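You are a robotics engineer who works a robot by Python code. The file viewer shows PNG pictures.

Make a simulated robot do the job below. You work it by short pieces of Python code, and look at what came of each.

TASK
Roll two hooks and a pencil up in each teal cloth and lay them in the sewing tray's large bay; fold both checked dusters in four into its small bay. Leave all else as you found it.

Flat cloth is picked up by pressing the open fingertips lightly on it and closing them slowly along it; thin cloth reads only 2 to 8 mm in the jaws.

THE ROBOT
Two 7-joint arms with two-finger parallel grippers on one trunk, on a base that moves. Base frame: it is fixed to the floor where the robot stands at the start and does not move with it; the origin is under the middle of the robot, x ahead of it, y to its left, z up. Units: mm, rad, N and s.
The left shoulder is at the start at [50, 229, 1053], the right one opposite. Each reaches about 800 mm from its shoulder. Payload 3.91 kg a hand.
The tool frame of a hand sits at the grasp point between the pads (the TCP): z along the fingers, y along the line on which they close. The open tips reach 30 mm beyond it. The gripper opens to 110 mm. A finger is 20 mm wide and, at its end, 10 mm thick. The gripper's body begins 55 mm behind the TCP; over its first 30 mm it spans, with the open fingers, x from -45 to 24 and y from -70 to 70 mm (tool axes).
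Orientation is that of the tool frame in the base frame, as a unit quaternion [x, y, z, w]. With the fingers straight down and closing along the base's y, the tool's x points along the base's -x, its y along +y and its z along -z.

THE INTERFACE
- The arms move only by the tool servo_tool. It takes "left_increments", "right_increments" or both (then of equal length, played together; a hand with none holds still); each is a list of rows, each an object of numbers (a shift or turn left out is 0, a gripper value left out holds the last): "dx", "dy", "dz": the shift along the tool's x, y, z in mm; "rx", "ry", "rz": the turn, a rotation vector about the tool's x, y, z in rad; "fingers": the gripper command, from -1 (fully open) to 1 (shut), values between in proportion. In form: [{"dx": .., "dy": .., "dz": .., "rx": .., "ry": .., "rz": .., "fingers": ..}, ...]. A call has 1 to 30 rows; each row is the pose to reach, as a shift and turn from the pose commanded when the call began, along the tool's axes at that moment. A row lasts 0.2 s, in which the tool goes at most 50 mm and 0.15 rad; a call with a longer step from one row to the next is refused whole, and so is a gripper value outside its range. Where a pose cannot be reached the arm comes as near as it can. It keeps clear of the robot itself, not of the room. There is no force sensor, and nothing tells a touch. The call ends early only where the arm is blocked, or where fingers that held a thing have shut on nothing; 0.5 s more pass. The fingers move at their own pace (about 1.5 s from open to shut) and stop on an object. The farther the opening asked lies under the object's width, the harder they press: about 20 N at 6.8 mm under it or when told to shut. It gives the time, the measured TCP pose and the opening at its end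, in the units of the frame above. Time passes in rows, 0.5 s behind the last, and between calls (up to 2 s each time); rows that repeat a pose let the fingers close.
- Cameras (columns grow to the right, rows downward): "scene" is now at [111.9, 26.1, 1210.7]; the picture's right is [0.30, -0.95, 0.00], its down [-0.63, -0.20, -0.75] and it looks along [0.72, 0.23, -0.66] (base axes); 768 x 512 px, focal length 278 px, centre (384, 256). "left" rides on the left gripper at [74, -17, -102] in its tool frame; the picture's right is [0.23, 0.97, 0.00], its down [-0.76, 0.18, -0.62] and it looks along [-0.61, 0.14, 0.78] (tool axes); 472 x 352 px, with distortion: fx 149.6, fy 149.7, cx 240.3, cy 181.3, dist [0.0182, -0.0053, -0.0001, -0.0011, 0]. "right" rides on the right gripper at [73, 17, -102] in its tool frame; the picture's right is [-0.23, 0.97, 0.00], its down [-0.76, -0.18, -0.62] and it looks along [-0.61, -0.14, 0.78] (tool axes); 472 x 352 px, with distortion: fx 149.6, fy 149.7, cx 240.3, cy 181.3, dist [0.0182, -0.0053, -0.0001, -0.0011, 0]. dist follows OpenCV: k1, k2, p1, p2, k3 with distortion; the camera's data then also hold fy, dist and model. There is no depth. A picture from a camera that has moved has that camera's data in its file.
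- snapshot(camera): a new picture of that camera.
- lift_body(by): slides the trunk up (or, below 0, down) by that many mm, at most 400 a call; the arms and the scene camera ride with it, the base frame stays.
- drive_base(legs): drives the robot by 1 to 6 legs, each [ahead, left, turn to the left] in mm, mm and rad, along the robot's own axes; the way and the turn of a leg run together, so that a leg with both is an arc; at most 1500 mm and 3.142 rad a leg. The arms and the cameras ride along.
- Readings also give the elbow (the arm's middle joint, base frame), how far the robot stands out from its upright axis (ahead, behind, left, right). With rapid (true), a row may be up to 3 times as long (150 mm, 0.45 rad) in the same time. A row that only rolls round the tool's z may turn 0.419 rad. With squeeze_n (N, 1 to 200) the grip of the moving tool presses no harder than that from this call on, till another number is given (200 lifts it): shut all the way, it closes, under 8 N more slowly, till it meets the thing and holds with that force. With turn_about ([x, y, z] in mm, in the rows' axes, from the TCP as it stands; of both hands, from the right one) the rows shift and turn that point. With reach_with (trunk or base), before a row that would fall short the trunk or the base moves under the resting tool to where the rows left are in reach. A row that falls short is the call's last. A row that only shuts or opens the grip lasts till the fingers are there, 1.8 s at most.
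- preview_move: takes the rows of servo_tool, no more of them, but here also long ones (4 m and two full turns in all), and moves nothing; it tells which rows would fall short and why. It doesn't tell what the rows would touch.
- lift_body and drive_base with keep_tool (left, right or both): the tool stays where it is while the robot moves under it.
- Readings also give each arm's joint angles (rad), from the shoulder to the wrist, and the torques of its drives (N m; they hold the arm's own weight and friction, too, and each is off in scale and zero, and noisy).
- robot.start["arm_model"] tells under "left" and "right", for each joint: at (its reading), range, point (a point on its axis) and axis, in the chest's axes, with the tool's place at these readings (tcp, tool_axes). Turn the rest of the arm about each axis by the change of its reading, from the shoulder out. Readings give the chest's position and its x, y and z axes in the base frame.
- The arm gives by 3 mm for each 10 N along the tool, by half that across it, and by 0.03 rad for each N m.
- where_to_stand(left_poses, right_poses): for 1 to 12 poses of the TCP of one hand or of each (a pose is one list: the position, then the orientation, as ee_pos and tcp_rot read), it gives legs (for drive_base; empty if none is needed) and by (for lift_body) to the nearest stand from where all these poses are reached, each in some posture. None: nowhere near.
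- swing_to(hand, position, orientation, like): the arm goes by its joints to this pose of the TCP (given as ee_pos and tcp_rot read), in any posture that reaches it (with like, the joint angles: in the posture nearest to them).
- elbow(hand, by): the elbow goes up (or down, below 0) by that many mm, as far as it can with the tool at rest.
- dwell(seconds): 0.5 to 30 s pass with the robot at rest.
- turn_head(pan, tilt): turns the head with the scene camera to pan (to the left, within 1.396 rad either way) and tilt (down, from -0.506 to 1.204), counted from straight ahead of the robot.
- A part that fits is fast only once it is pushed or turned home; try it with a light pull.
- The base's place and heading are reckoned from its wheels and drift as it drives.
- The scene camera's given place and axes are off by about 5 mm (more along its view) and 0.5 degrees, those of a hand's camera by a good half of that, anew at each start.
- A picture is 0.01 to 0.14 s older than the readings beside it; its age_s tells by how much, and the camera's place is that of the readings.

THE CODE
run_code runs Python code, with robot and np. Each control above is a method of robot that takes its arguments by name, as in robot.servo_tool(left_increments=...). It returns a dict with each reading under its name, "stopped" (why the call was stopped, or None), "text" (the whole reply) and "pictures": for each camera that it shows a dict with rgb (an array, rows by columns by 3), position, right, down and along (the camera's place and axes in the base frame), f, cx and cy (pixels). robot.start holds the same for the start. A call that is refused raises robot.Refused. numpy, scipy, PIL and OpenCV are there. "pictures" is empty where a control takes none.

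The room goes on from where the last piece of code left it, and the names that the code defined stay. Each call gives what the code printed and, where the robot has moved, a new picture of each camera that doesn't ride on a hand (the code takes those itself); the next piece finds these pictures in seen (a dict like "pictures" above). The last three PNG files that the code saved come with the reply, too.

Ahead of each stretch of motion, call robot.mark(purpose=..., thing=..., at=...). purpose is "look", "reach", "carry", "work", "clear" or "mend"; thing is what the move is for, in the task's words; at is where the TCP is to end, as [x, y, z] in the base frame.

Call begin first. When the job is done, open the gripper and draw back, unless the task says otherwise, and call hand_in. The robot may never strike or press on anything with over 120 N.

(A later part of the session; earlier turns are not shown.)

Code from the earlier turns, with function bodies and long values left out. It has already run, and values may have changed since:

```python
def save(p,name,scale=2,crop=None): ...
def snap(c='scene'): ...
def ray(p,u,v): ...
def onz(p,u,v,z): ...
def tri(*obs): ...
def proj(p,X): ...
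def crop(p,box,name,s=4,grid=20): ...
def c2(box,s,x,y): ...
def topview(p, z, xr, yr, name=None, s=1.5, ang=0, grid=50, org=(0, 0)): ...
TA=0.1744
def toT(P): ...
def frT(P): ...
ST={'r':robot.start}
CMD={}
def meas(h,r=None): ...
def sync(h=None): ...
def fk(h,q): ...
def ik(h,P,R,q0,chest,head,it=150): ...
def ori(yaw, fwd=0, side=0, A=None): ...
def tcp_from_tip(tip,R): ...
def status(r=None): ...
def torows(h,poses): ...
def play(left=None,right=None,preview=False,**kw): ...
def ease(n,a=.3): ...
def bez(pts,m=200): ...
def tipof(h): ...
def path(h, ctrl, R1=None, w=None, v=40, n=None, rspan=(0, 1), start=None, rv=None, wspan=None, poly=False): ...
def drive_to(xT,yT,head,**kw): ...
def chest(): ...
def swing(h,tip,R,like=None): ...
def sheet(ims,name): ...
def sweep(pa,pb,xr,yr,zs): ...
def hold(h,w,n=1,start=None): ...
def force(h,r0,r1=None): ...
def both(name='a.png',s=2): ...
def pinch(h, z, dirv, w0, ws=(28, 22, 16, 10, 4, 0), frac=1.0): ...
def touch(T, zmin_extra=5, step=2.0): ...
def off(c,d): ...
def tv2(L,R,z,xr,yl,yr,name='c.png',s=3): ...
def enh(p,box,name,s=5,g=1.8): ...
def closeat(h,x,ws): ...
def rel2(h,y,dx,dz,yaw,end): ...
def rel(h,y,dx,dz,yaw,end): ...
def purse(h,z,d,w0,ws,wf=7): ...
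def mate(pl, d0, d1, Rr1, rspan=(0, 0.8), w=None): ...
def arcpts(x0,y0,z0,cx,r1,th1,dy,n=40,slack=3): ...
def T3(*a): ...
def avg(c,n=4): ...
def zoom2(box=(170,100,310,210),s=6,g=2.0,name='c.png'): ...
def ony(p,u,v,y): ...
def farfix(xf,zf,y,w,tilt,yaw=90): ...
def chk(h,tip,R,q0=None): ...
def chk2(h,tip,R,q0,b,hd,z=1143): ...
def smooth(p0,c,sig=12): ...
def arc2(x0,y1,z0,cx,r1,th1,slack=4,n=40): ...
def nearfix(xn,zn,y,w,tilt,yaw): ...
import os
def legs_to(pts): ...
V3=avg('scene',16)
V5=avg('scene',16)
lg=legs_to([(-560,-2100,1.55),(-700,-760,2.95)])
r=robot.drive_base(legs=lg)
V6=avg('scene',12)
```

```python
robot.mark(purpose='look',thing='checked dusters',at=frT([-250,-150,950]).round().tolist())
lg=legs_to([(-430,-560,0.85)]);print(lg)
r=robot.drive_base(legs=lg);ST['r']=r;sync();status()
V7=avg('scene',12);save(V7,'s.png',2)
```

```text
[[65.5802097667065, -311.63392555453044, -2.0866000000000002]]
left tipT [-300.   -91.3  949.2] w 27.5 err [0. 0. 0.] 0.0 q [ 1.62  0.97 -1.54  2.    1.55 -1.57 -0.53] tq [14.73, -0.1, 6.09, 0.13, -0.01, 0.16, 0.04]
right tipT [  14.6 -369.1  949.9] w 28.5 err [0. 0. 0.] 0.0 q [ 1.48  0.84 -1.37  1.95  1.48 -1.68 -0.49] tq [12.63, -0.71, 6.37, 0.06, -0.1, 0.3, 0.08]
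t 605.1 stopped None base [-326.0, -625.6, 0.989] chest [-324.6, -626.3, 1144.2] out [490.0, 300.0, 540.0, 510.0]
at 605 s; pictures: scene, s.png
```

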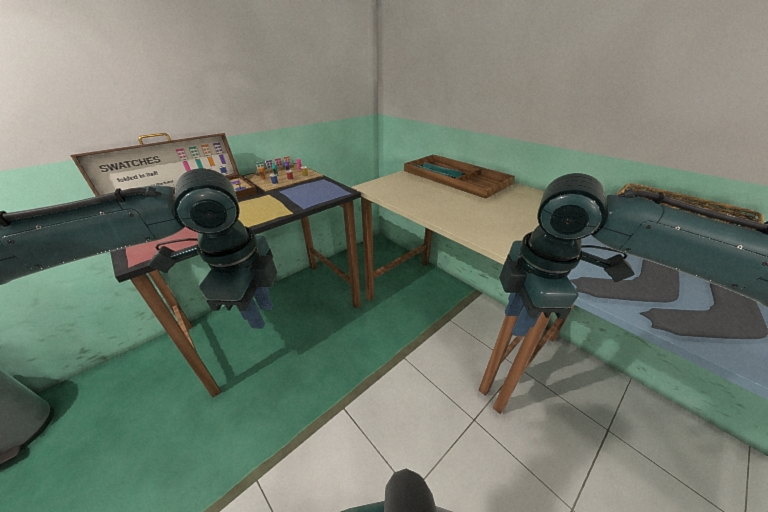

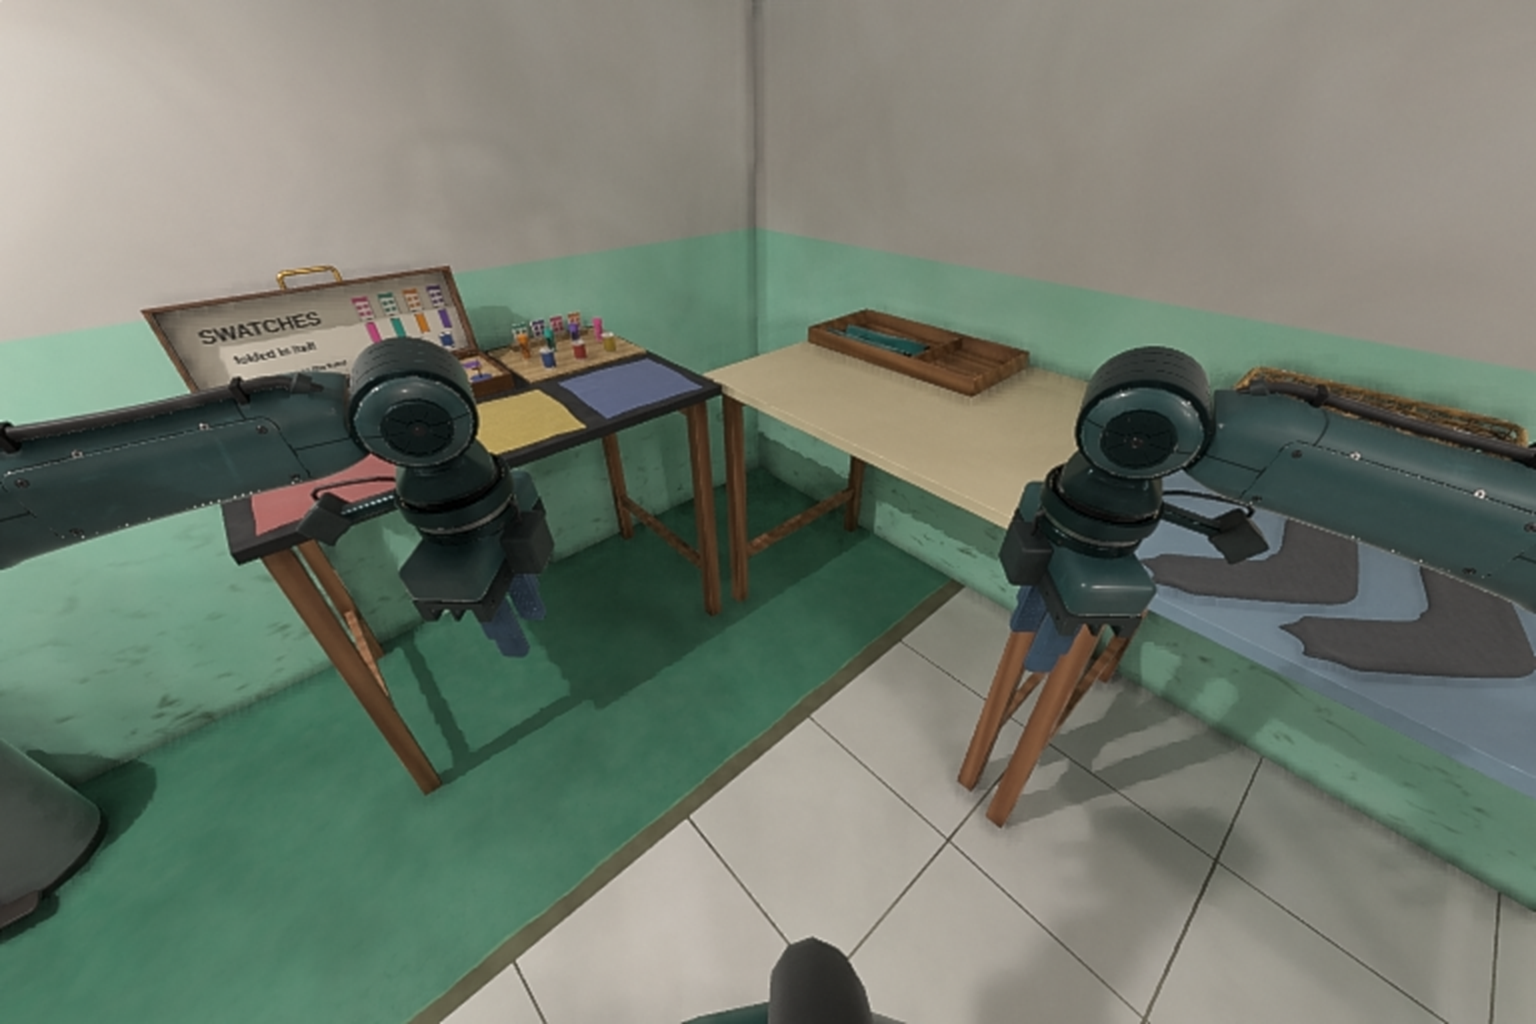

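```python
for nm,(u,v),z in [('work FL corner (468,653)',(703/2,376/2),786),('tray NR top (820,130)',(975/2,381/2),825),('tray NL top (820,640)',(808/2,328/2),825),('blue edge',(1150/2,590/2),786),('blue edge2',(1536/2,770/2),786),('sock toe',(1283/2,626/2),790)]:
    print(nm,toT(onz(V7,u,v,z)).round())
for nm,(u,v),z in [('blue FL',(207/2,786/2),786),('blue FR',(1294/2,783/2),786),('sock toe',(462/2,735/2),790),('work FR',(217/2,765/2),786),('basket top NR',(640/2,452/2),915),('basket bot NR',(645/2,516/2),786),('basket top FR',(668/2,390/2),915)]:
    print(nm,toT(onz(V3,u,v,z)).round())
```

```text
work FL corner (468,653) [376. 634. 786.]
tray NR top (820,130) [770. 134. 825.]
tray NL top (820,640) [747. 651. 825.]
blue edge [ 403. -383.  786.]
blue edge2 [ 420. -731.  786.]
sock toe [ 455. -517.  790.]
blue FL [ 426. -322.  786.]
blue FR [  447. -1369.   786.]
sock toe [ 481. -545.  790.]
work FR [ 447. -315.  786.]
basket top NR [ 853. -669.  915.]
basket bot NR [ 873. -656.  786.]
basket top FR [1075. -673.  915.]
at 605 s; pictures: none, as the robot has not moved
```

```python
TA0=TA;TA=TA0+0.047
robot.mark(purpose='reach',thing='checked dusters',at=frT([590,-980,950]).round().tolist())
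lg=legs_to([(140,-770,0)]);print(lg)
r=robot.drive_base(legs=lg);ST['r']=r
r=robot.turn_head(pan=0.0,tilt=0.8);ST['r']=r;sync();status()
V8=avg('scene',10);save(V8,'s.png',2)
L,R=both('b.png')
```

```text
[[477.1378250637598, -448.3132507006295, -0.7675999999999998]]
left tipT [ 588.4 -552.1  949.4] w 27.5 err [0. 0. 0.] 0.0 q [ 1.62  0.97 -1.54  2.    1.55 -1.57 -0.53] tq [14.53, -0.71, 6.0, -0.15, -0.05, 0.05, 0.11]
right tipT [ 598.3 -971.9  949.9] w 28.5 err [0. 0. 0.] 0.0 q [ 1.48  0.84 -1.37  1.95  1.48 -1.68 -0.49] tq [11.99, -0.27, 6.36, -0.1, -0.16, 0.32, 0.05]
t 610.8 stopped None base [323.6, -718.7, 0.218] chest [323.9, -723.6, 1144.0] out [490.0, 300.0, 540.0, 510.0]
at 611 s; pictures: scene, s.png, b.png
```

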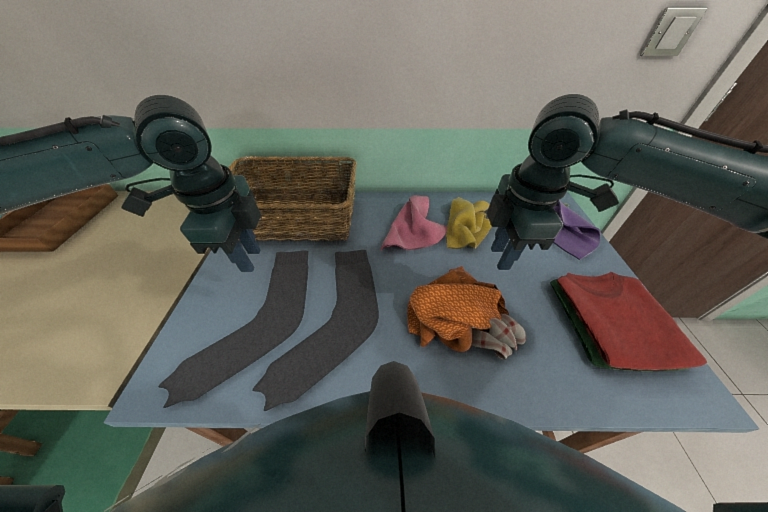

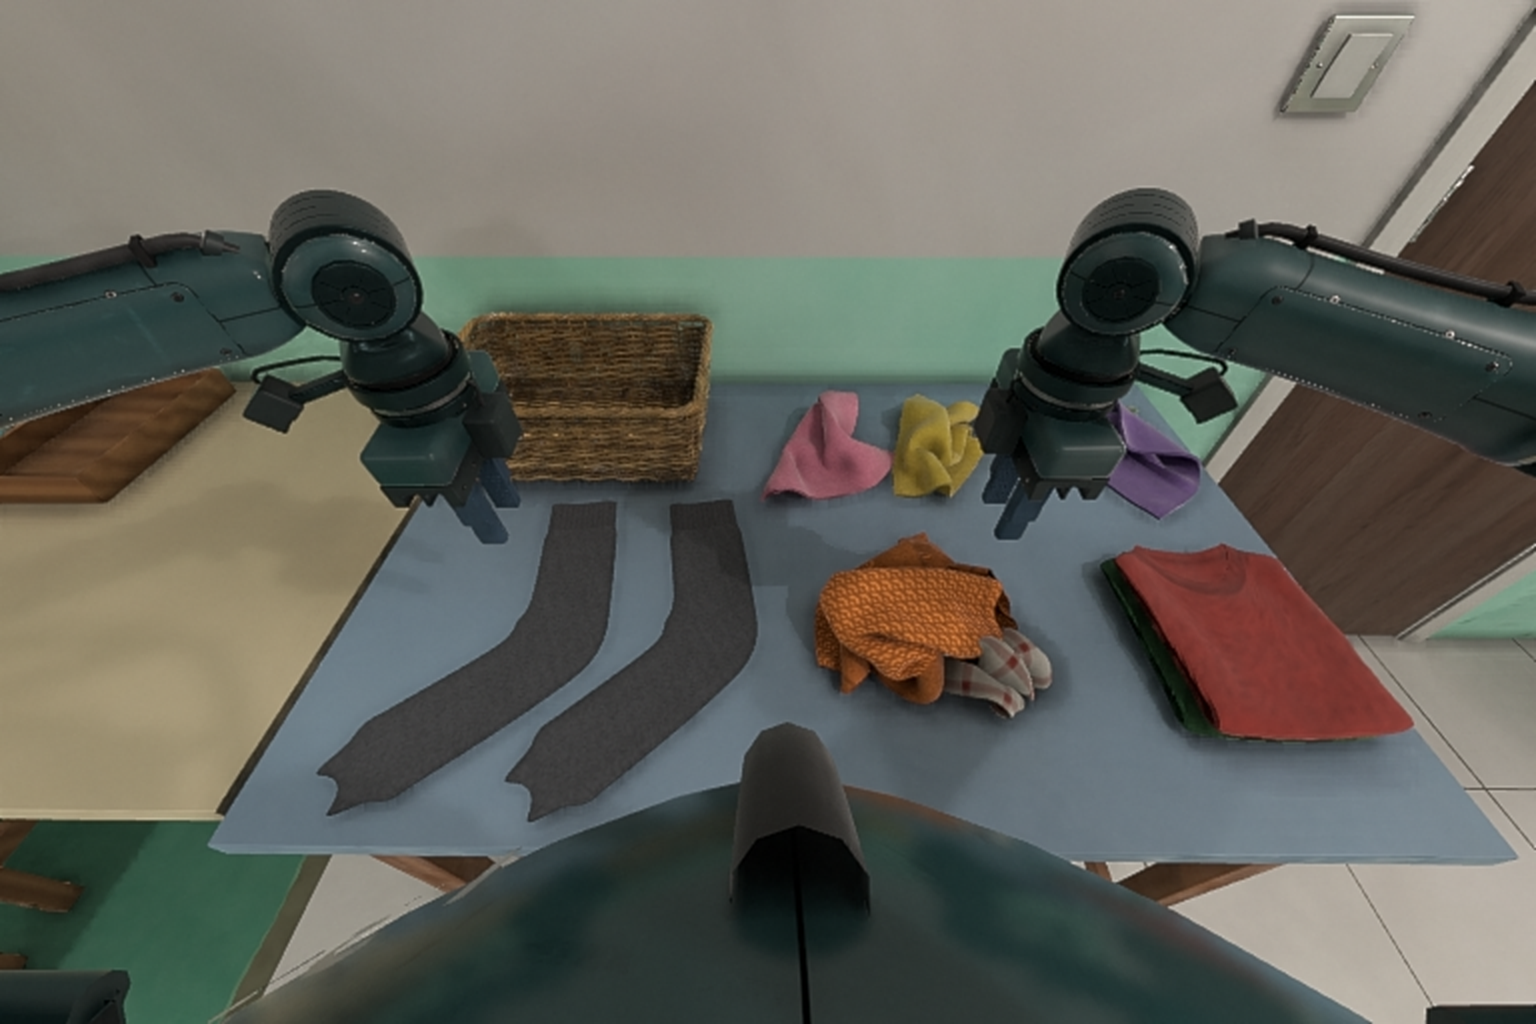

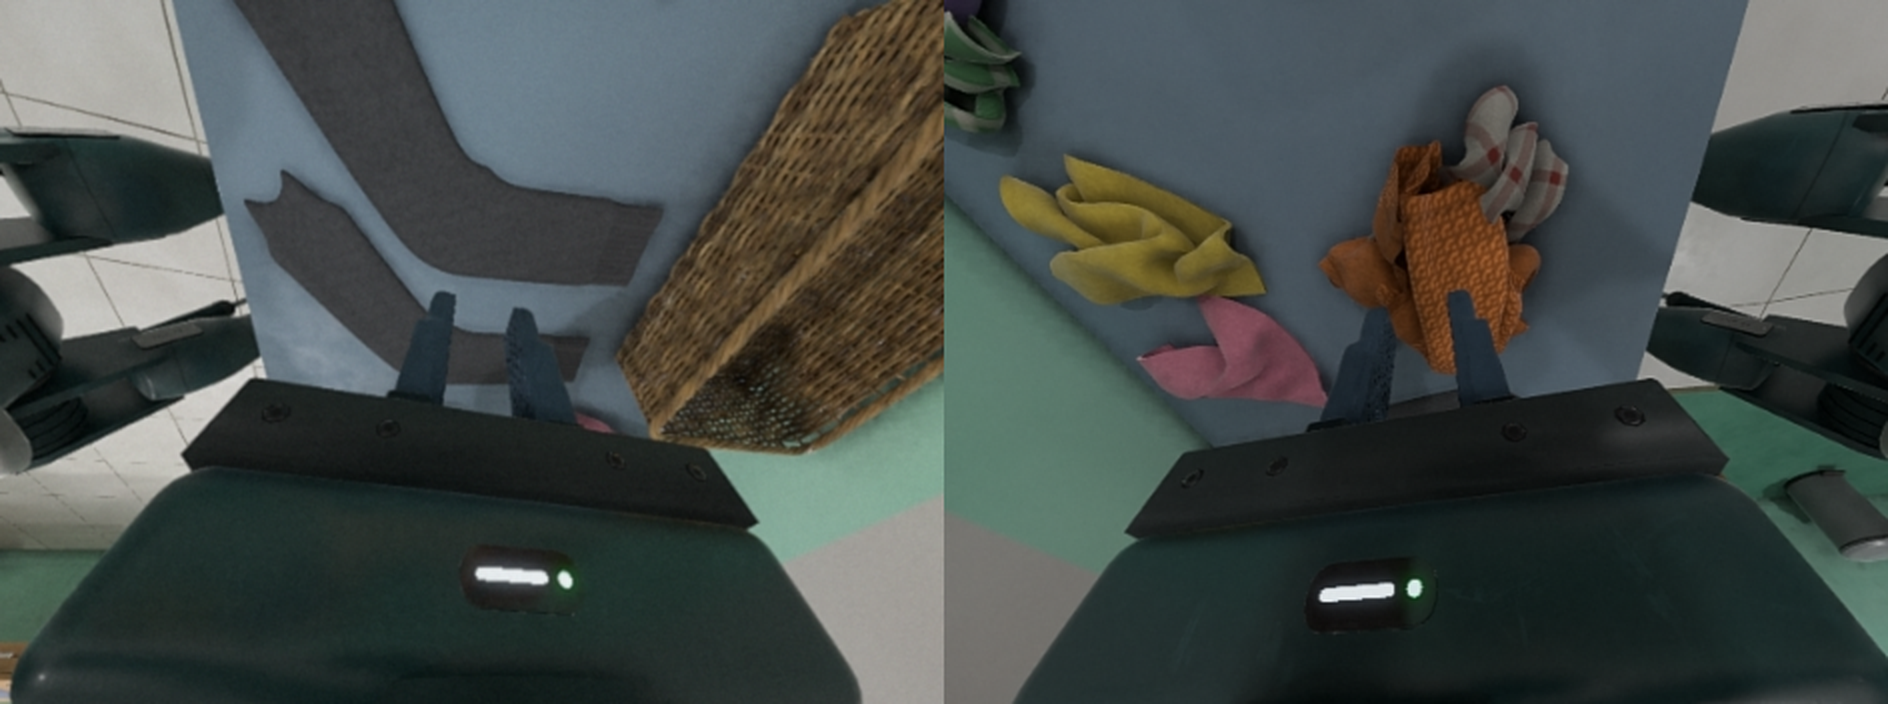

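```python
for nm,(u,v),z in [('basket top NR',(695/2,410/2),915),('basket bot NR',(697/2,480/2),786),('basket top FR',(710/2,318/2),915),('basket top FL',(475/2,316/2),915),('edge L',(210/2,848/2),786),('edge R',(1517/2,858/2),786)]:
    print(nm,toT(onz(V8,u,v,z)).round())
x,e=tri((V8,695/2,410/2),(L,657/2,428/2));print('rim NR',toT(x).round(),e)
R8=avg('right',8)
enh(R8,(215,30,330,140),'zr.png',8,2.0);enh(V8,(455,295,545,370),'zs.png',11,1.6)
pl=path('left',[[680,-510,1010],[820,-470,1010]],R1=ori(90,28),n=12)
r=play(left=pl,preview=True)
```

```text
basket top NR [ 805. -695.  915.]
basket bot NR [ 826. -683.  786.]
basket top FR [1030. -696.  915.]
basket top FL [1037. -355.  915.]
edge L [ 389. -329.  786.]
edge R [  379. -1374.   786.]
rim NR [ 829. -690.  892.] [4.8, 4.8]
every row is in reach
at 611 s; pictures: scene, zr.png, zs.png
```

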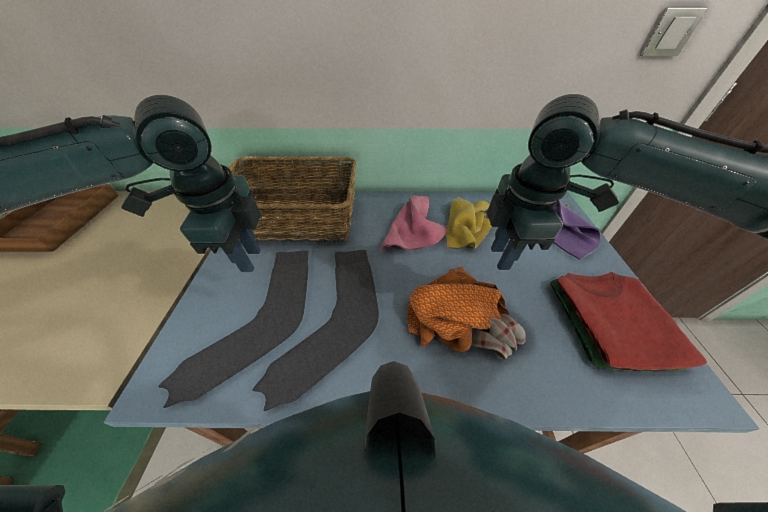

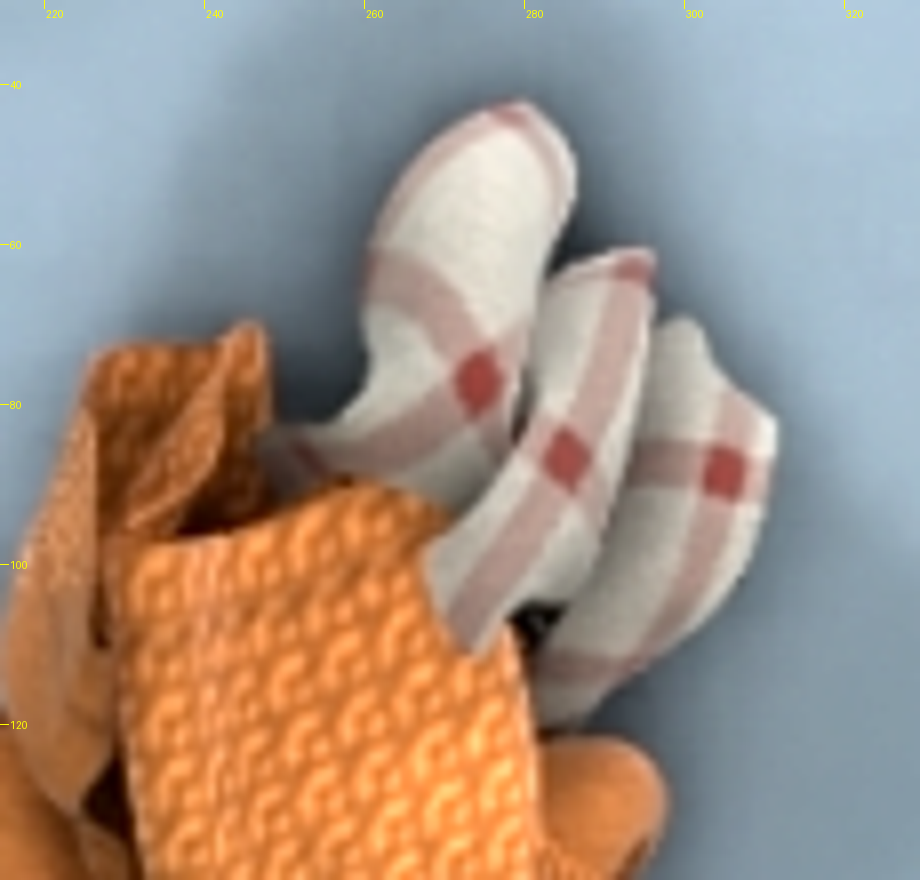

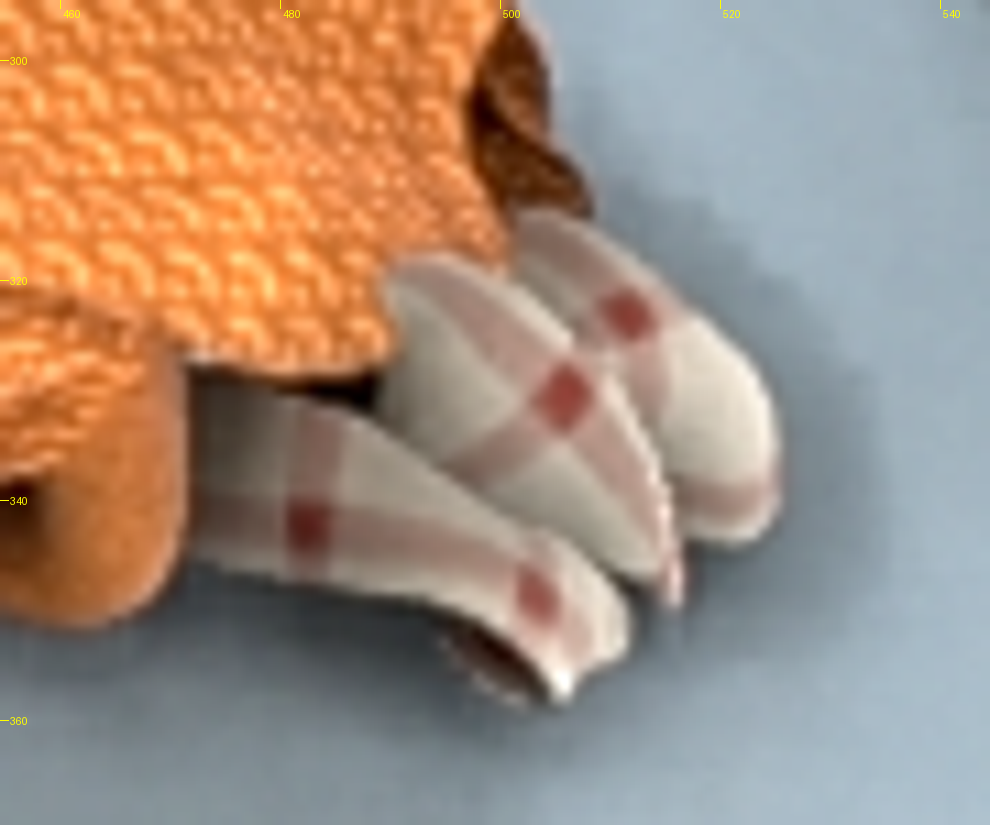

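```python
robot.mark(purpose='look',thing='checked dusters (basket)',at=frT([806,-470,1036]).round().tolist())
r=play(left=pl);status()
L9=avg('left',8);enh(L9,(100,0,472,260),'zl.png',4,1.6)
```

```text
left tipT [ 820.1 -470.1 1009.8] w 27.5 err [ 0.3 -0.  -0.1] 0.009 q [ 1.64  0.76 -1.48  1.24  1.35 -1.29 -1.08] tq [20.56, -0.86, 6.4, 0.17, -0.28, 0.66, 0.14]
right tipT [ 598.3 -971.9  949.8] w 28.5 err [ 0.   0.  -0.1] 0.0 q [ 1.48  0.84 -1.37  1.95  1.48 -1.68 -0.49] tq [12.34, -0.24, 6.14, -0.07, -0.15, 0.36, 0.03]
t 613.5 stopped None base [323.6, -718.7, 0.218] chest [324.2, -723.5, 1142.1] out [680.0, 300.0, 490.0, 510.0]
at 613 s; pictures: scene, zl.png
```

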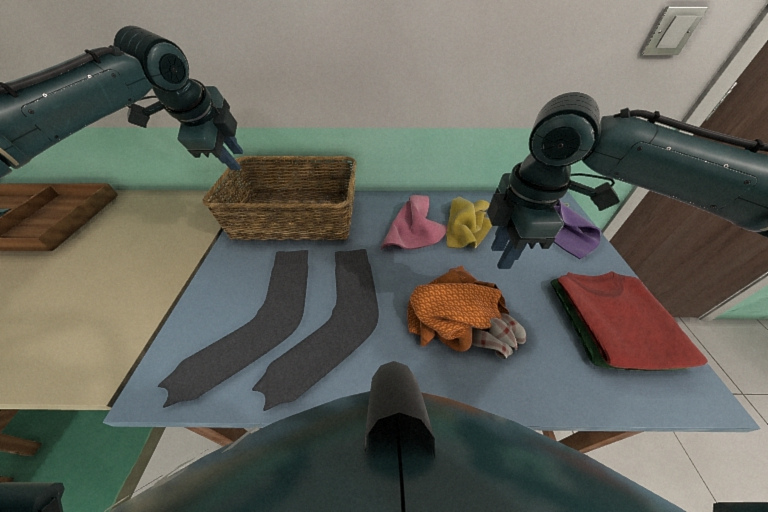

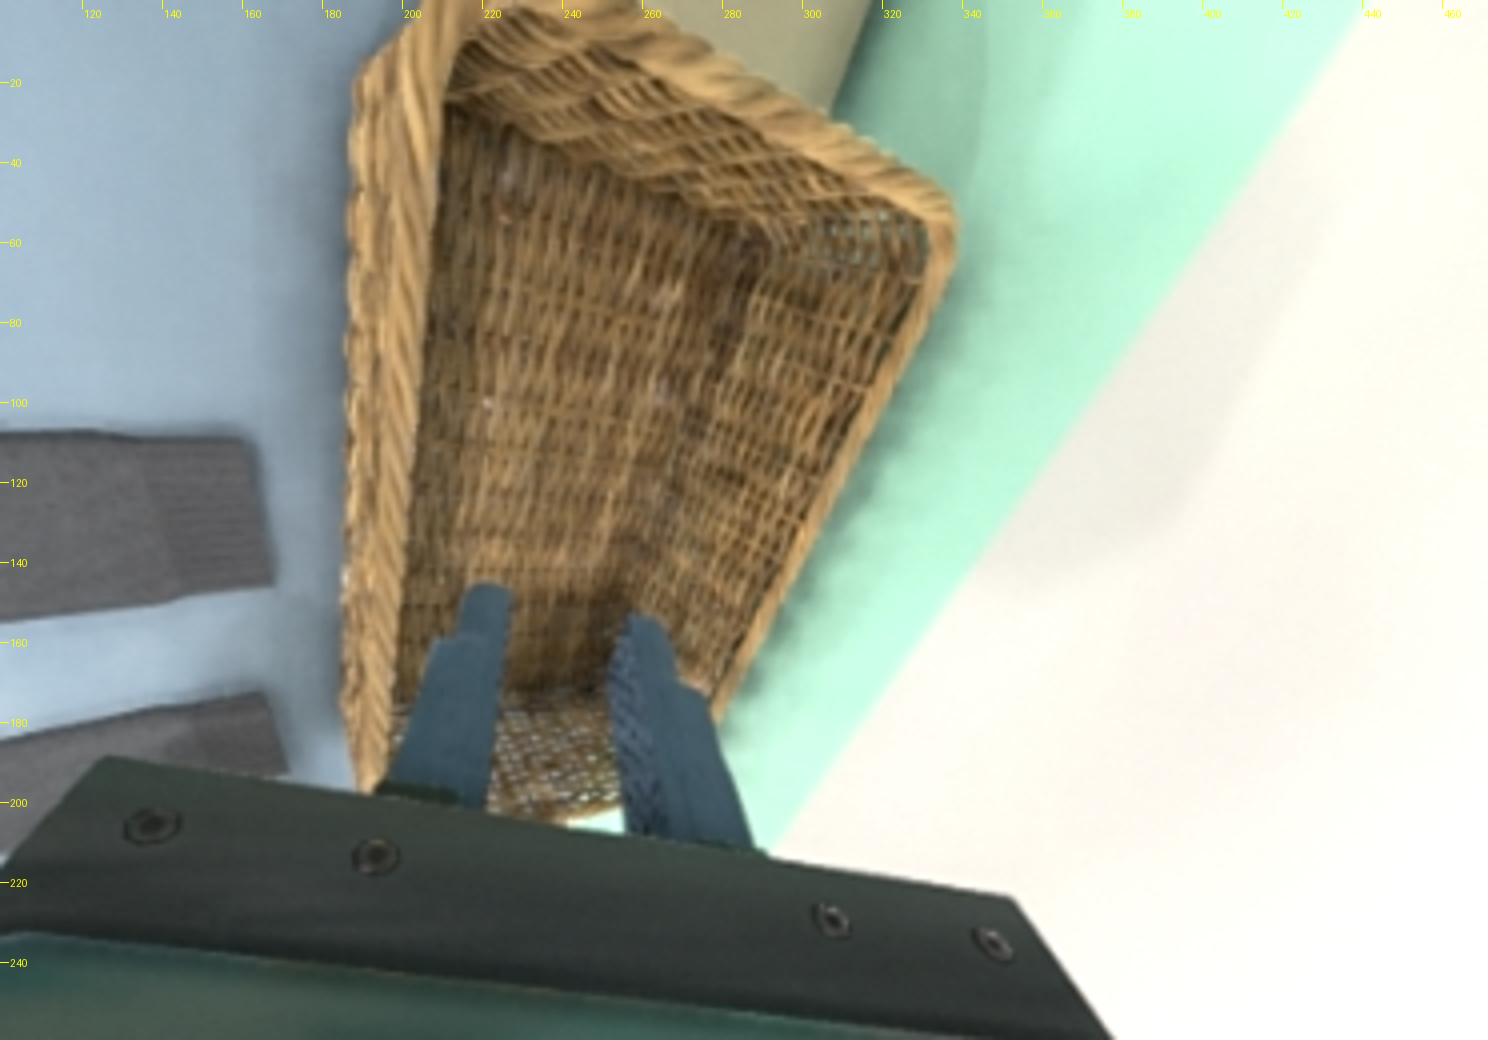

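```python
for nm,a,b in [('A',(274,77),(511.5,323)),('B',(285,87),(505.5,330.5)),('C',(305,88.5),(503,348.5)),('D',(293.5,63),(515.5,347)),('E',(277.5,44),(524,340)),('F tip',(311,82),(505.5,357.5))]:
    x,e=tri((R8,)+a,(V8,)+b);print(nm,toT(x).round(),e)
topview(R8,815,(460,720),(-1100,-820),'t.png',4,ang=TA,grid=20)
topview(V8,815,(460,720),(-1100,-820),'t1.png',4,ang=TA,grid=20)
```

```text
A [  548. -1020.   826.] [2.1, 2.1]
B [  534. -1004.   824.] [2.3, 2.3]
C [ 504. -994.  812.] [2.2, 2.2]
D [  516. -1027.   793.] [2.7, 2.7]
E [  536. -1054.   783.] [3.1, 3.1]
F tip [ 493. -999.  800.] [2.5, 2.5]
at 613 s; pictures: t.png, t1.png
```

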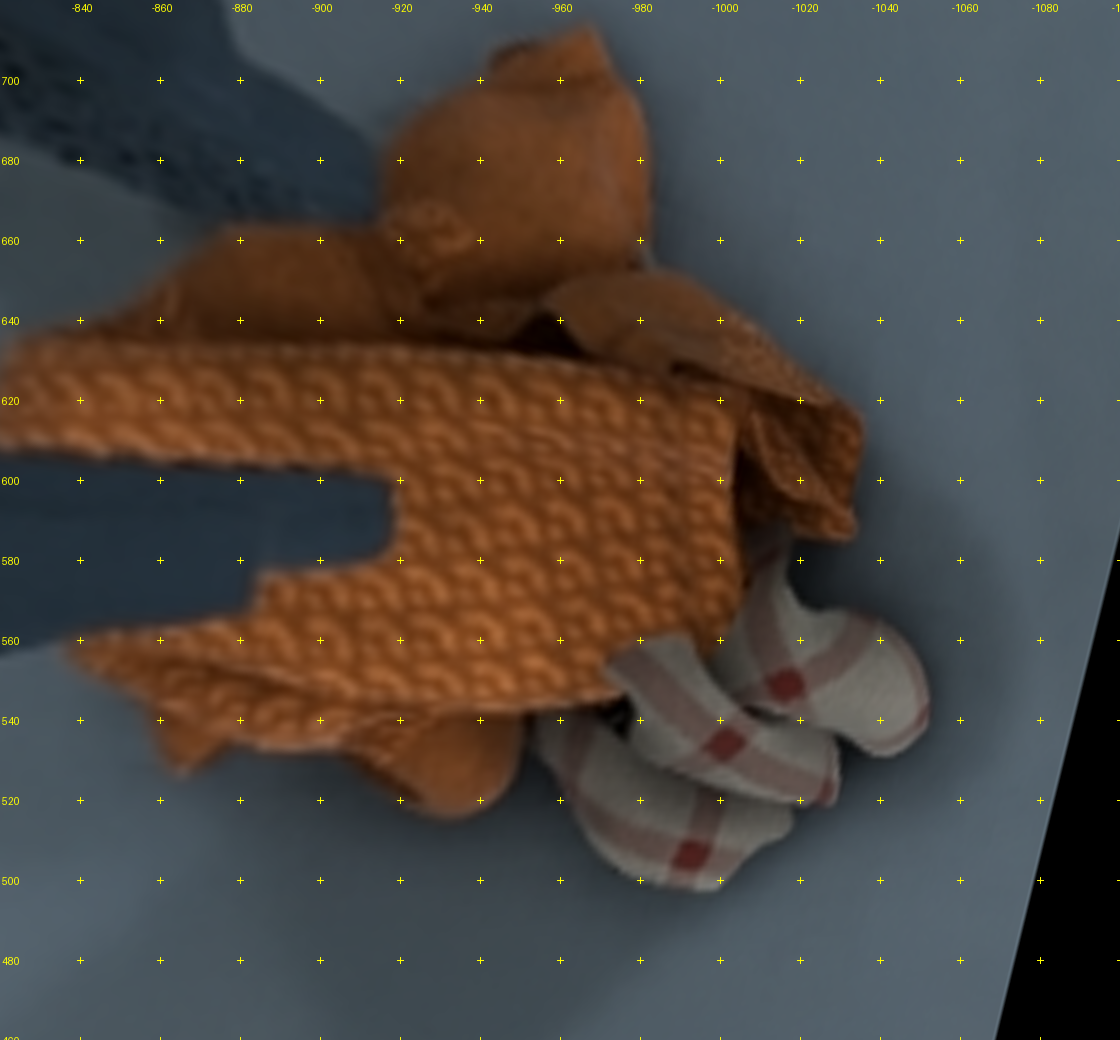

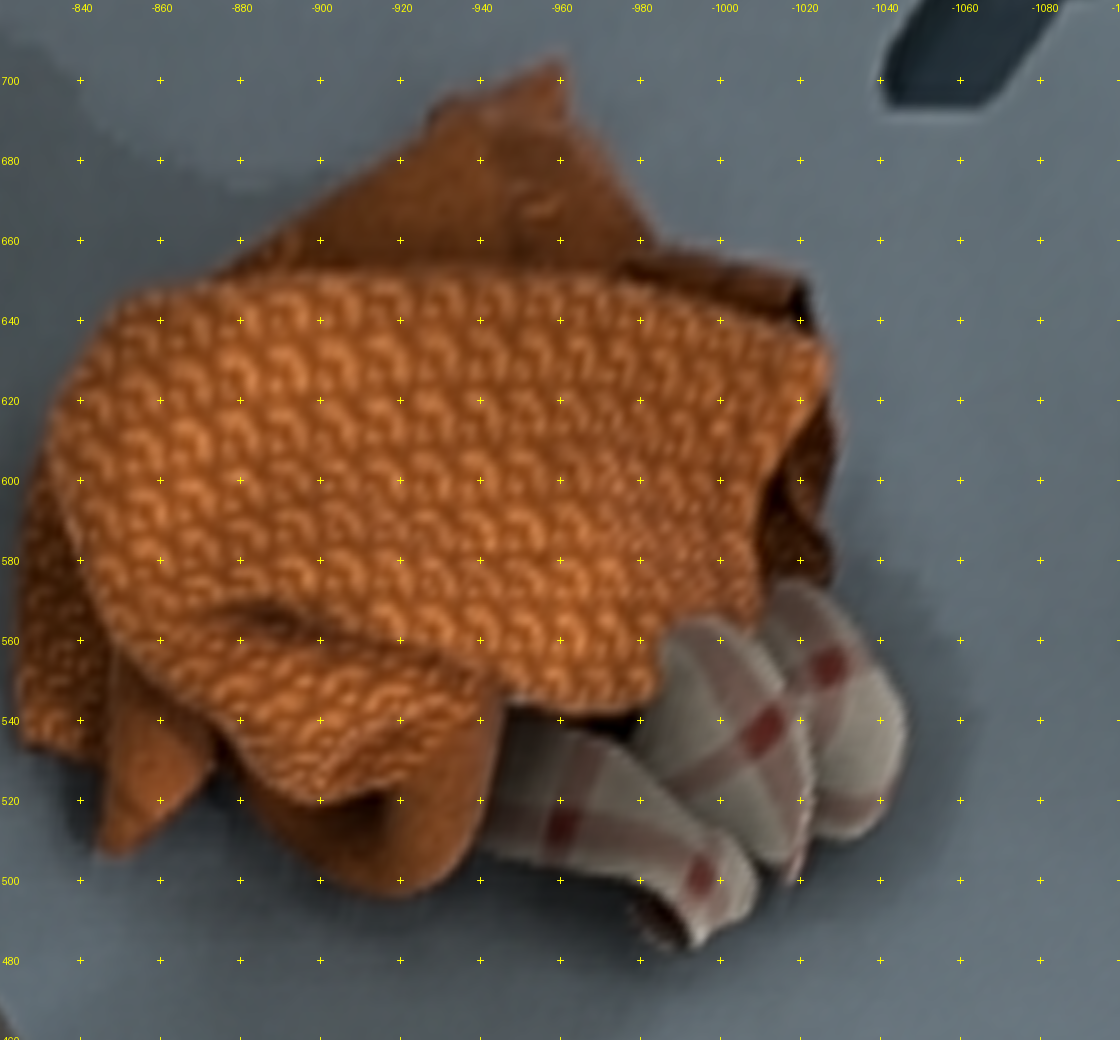

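```python
robot.mark(purpose='reach',thing='red-checked duster',at=frT([526,-1026,830]).round().tolist())
pl=path('left',[[680,-510,1010],[600,-545,950]],R1=ori(90,5),n=12)
pr=path('right',[[530,-1026,940],[526,-1026,852]],R1=ori(-118,0),w=106,n=12,rspan=(0,.8),wspan=(0,.7))
r=play(left=pl,right=pr,preview=True)
if 'every row' in r['text']:
    r=play(left=pl,right=pr);status()
    R=avg('right',4);enh(R,(90,0,400,240),'zr.png',4,1.8)
```

```text
every row is in reach
left tipT [ 600.  -544.6  950.3] w 27.5 err [0.1 0.3 0.3] 0.002 q [ 1.59  0.97 -1.51  1.96  1.53 -1.59 -0.58] tq [14.8, -1.05, 5.72, -0.18, -0.05, 0.08, 0.06]
right tipT [  525.8 -1026.2   851.5] w 106.0 err [-0.1 -0.3 -0.5] 0.006 q [ 1.23  1.1  -1.44  2.14  1.35 -1.5  -0.05] tq [8.78, 1.13, 6.33, 1.14, 0.06, 0.4, 0.1]
t 616.5 stopped None base [323.6, -718.7, 0.218] chest [323.8, -723.4, 1144.8] out [490.0, 300.0, 540.0, 560.0]
at 616 s; pictures: scene, zr.png
```

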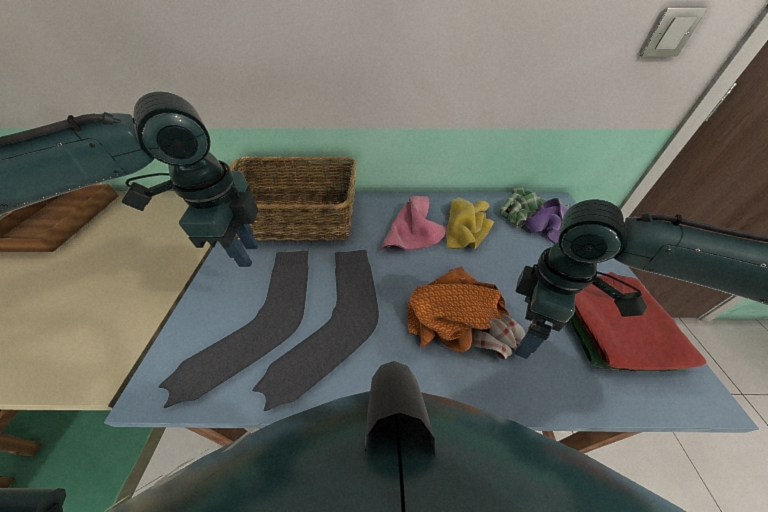

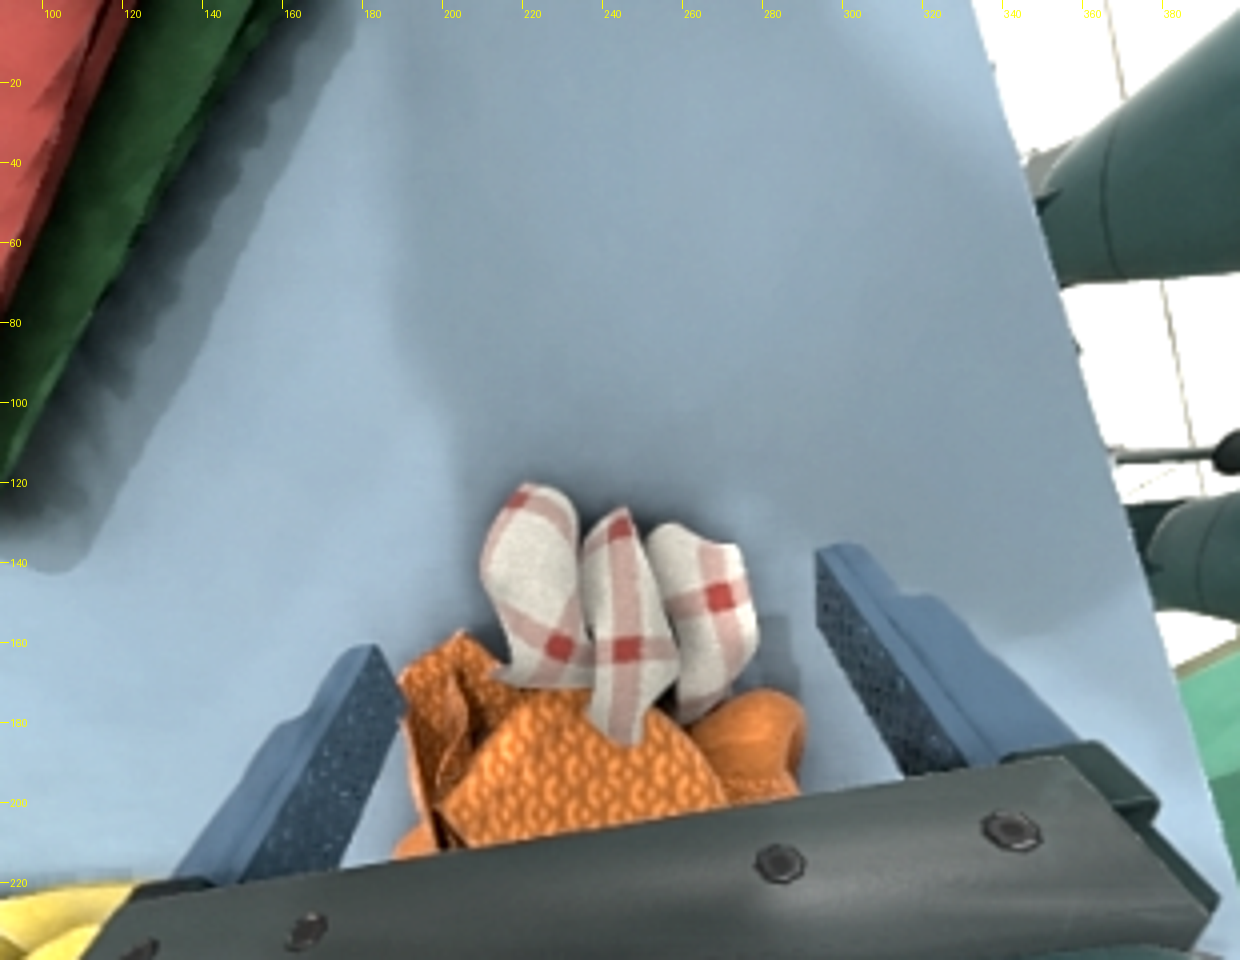

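```python
r0=ST['r']
for z in (828,812,798):
    r=play(right=path('right',[[526,-1025,z]],n=3))
    p,R_=meas('right');e=toT(p-CMD['right'][0]);print(z,e.round(1),force('right',r0))
    if e[2]>2 or r['stopped']: break
R=avg('right',4);enh(R,(90,0,400,240),'zr.png',4,1.8);Rb=R
```

```text
828 [-0.1 -0.1 -0.9] [ 0.4 -0.7 -2.3]
812 [ 0.2 -0.1 -0.2] [ 0.4 -0.2 -1.9]
798 [ 0.4  0.4 -0.1] [ 0.5 -0.7 -2.5]
at 620 s; pictures: scene, zr.png
```

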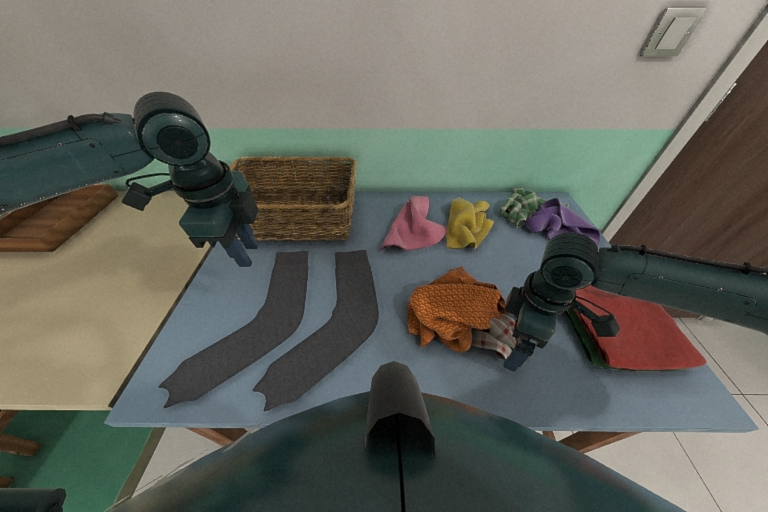

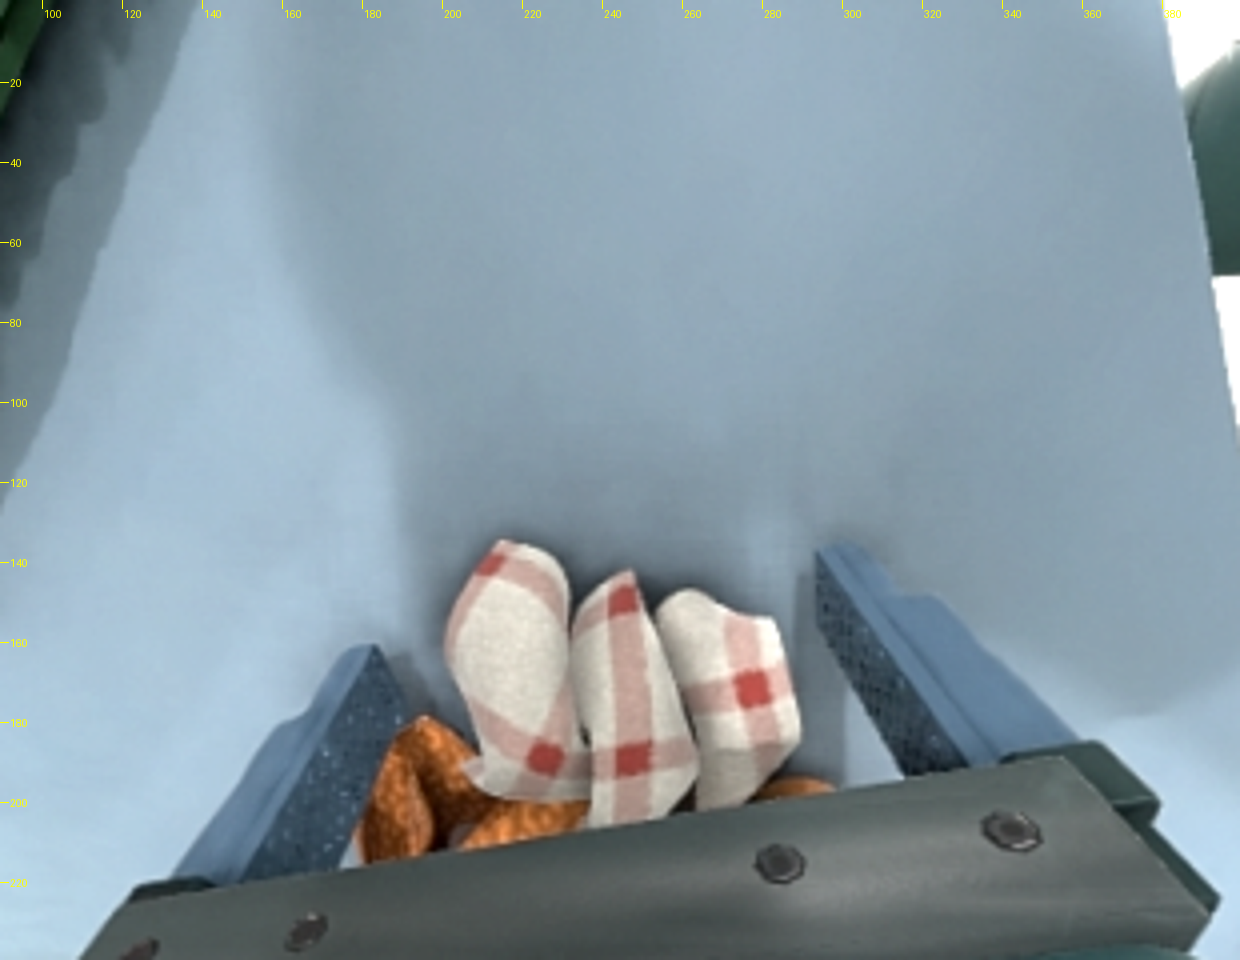

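```python
r0=ST['r']
rows=[]
for w in (95,85,75,65,55,40,25,10,0): rows+=hold('right',w,1)
r=play(right=rows,squeeze_n=10);status();print(force('right',r0))
R=avg('right',4);enh(R,(90,0,400,240),'zr.png',4,1.8)
```

```text
left tipT [ 600.1 -544.7  950.3] w 27.5 err [0.1 0.3 0.3] 0.002 q [ 1.59  0.97 -1.51  1.96  1.53 -1.59 -0.58] tq [15.2, -0.76, 5.89, 0.06, -0.11, 0.1, 0.1]
right tipT [  526.3 -1024.8   797.9] w 6.0 err [ 0.4  0.1 -0.1] 0.005 q [ 1.13  1.06 -1.5   2.07  1.23 -1.4  -0.06] tq [9.92, 2.16, 5.33, 2.0, -0.06, 0.29, 0.1]
t 626.1 stopped None base [323.6, -718.7, 0.218] chest [323.8, -723.5, 1144.8] out [490.0, 300.0, 540.0, 550.0]
[-0.8 -0.1  1.8]
at 626 s; pictures: scene, zr.png
```

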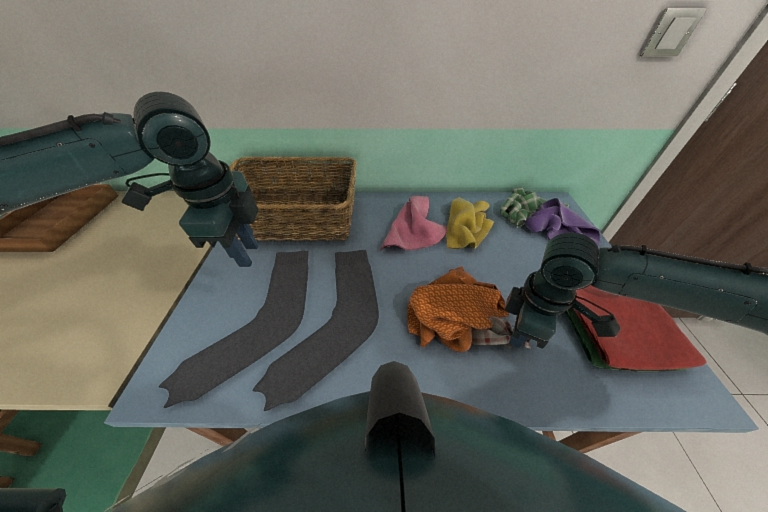

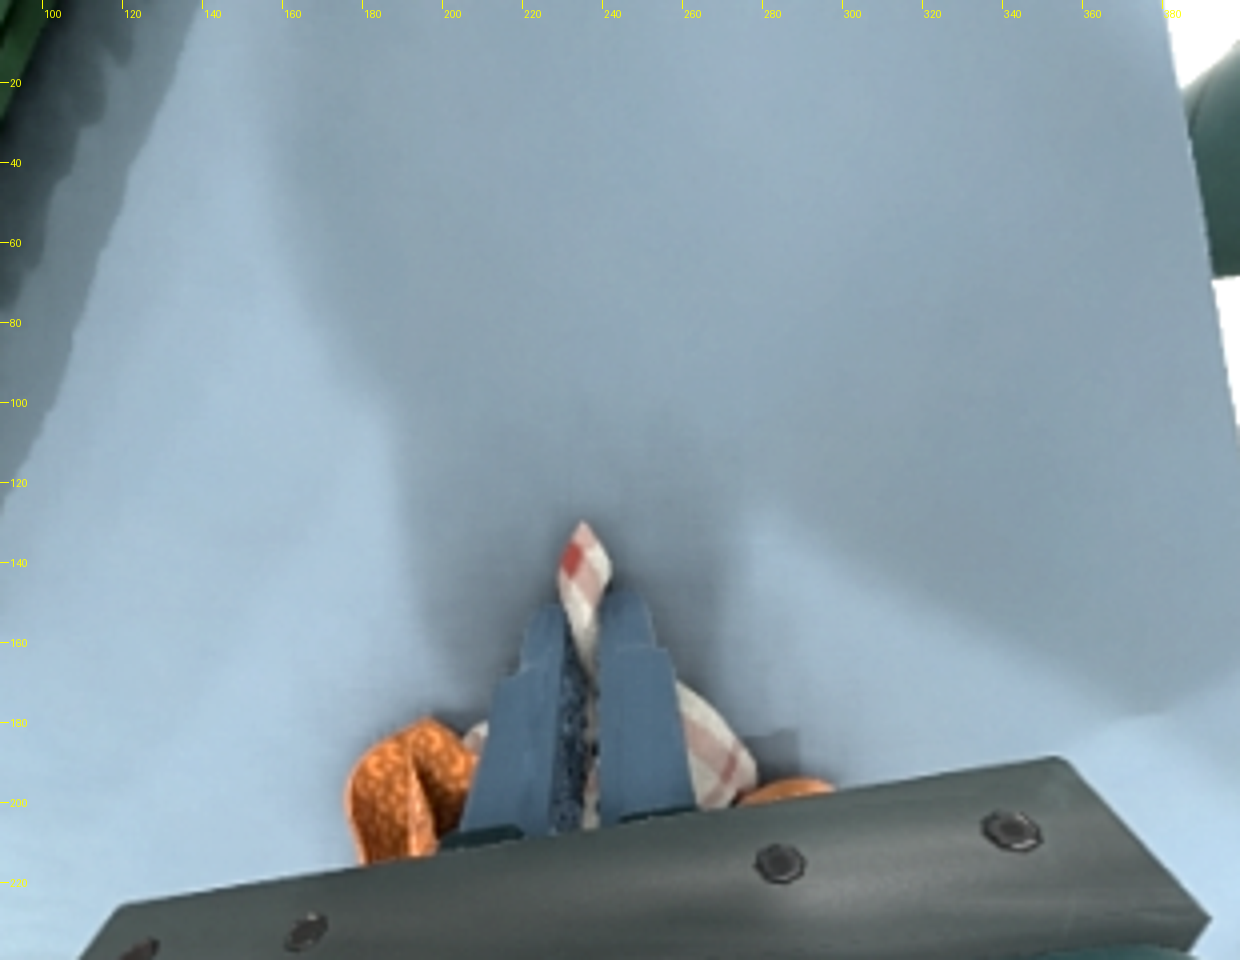

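```python
robot.mark(purpose='carry',thing='red-checked duster',at=frT([506,-1054,835]).round().tolist())
Sa=avg('scene',4)
r0=ST['r']
rows=hold('right',0,2)+path('right',[[507,-1054,806]],n=6)
r=play(right=rows,squeeze_n=200);status();print(force('right',r0))
Sb=avg('scene',4);R=avg('right',4)
enh(Sa,(395,255,555,385),'l.png',5,1.5);enh(Sb,(395,255,555,385),'r.png',5,1.5);sheet(['l.png','r.png'],'c.png');os.remove('l.png');os.remove('r.png')
enh(R,(90,0,400,240),'zr.png',3,1.8)
```

```text
left tipT [ 600.1 -544.7  950.3] w 27.5 err [0.1 0.3 0.3] 0.002 q [ 1.59  0.97 -1.51  1.96  1.53 -1.59 -0.58] tq [15.26, -0.85, 5.82, -0.14, -0.06, 0.04, 0.11]
right tipT [  506.9 -1053.9   805.8] w 5.5 err [-0.1  0.1 -0.2] 0.007 q [ 1.12  1.19 -1.48  2.14  1.25 -1.38 -0.11] tq [9.26, 2.61, 5.76, 1.24, 0.06, 0.36, -0.02]
t 628.2 stopped None base [323.6, -718.7, 0.218] chest [323.9, -723.4, 1144.8] out [490.0, 300.0, 540.0, 570.0]
[0.  0.2 0.2]
at 628 s; pictures: scene, c.png, zr.png
```

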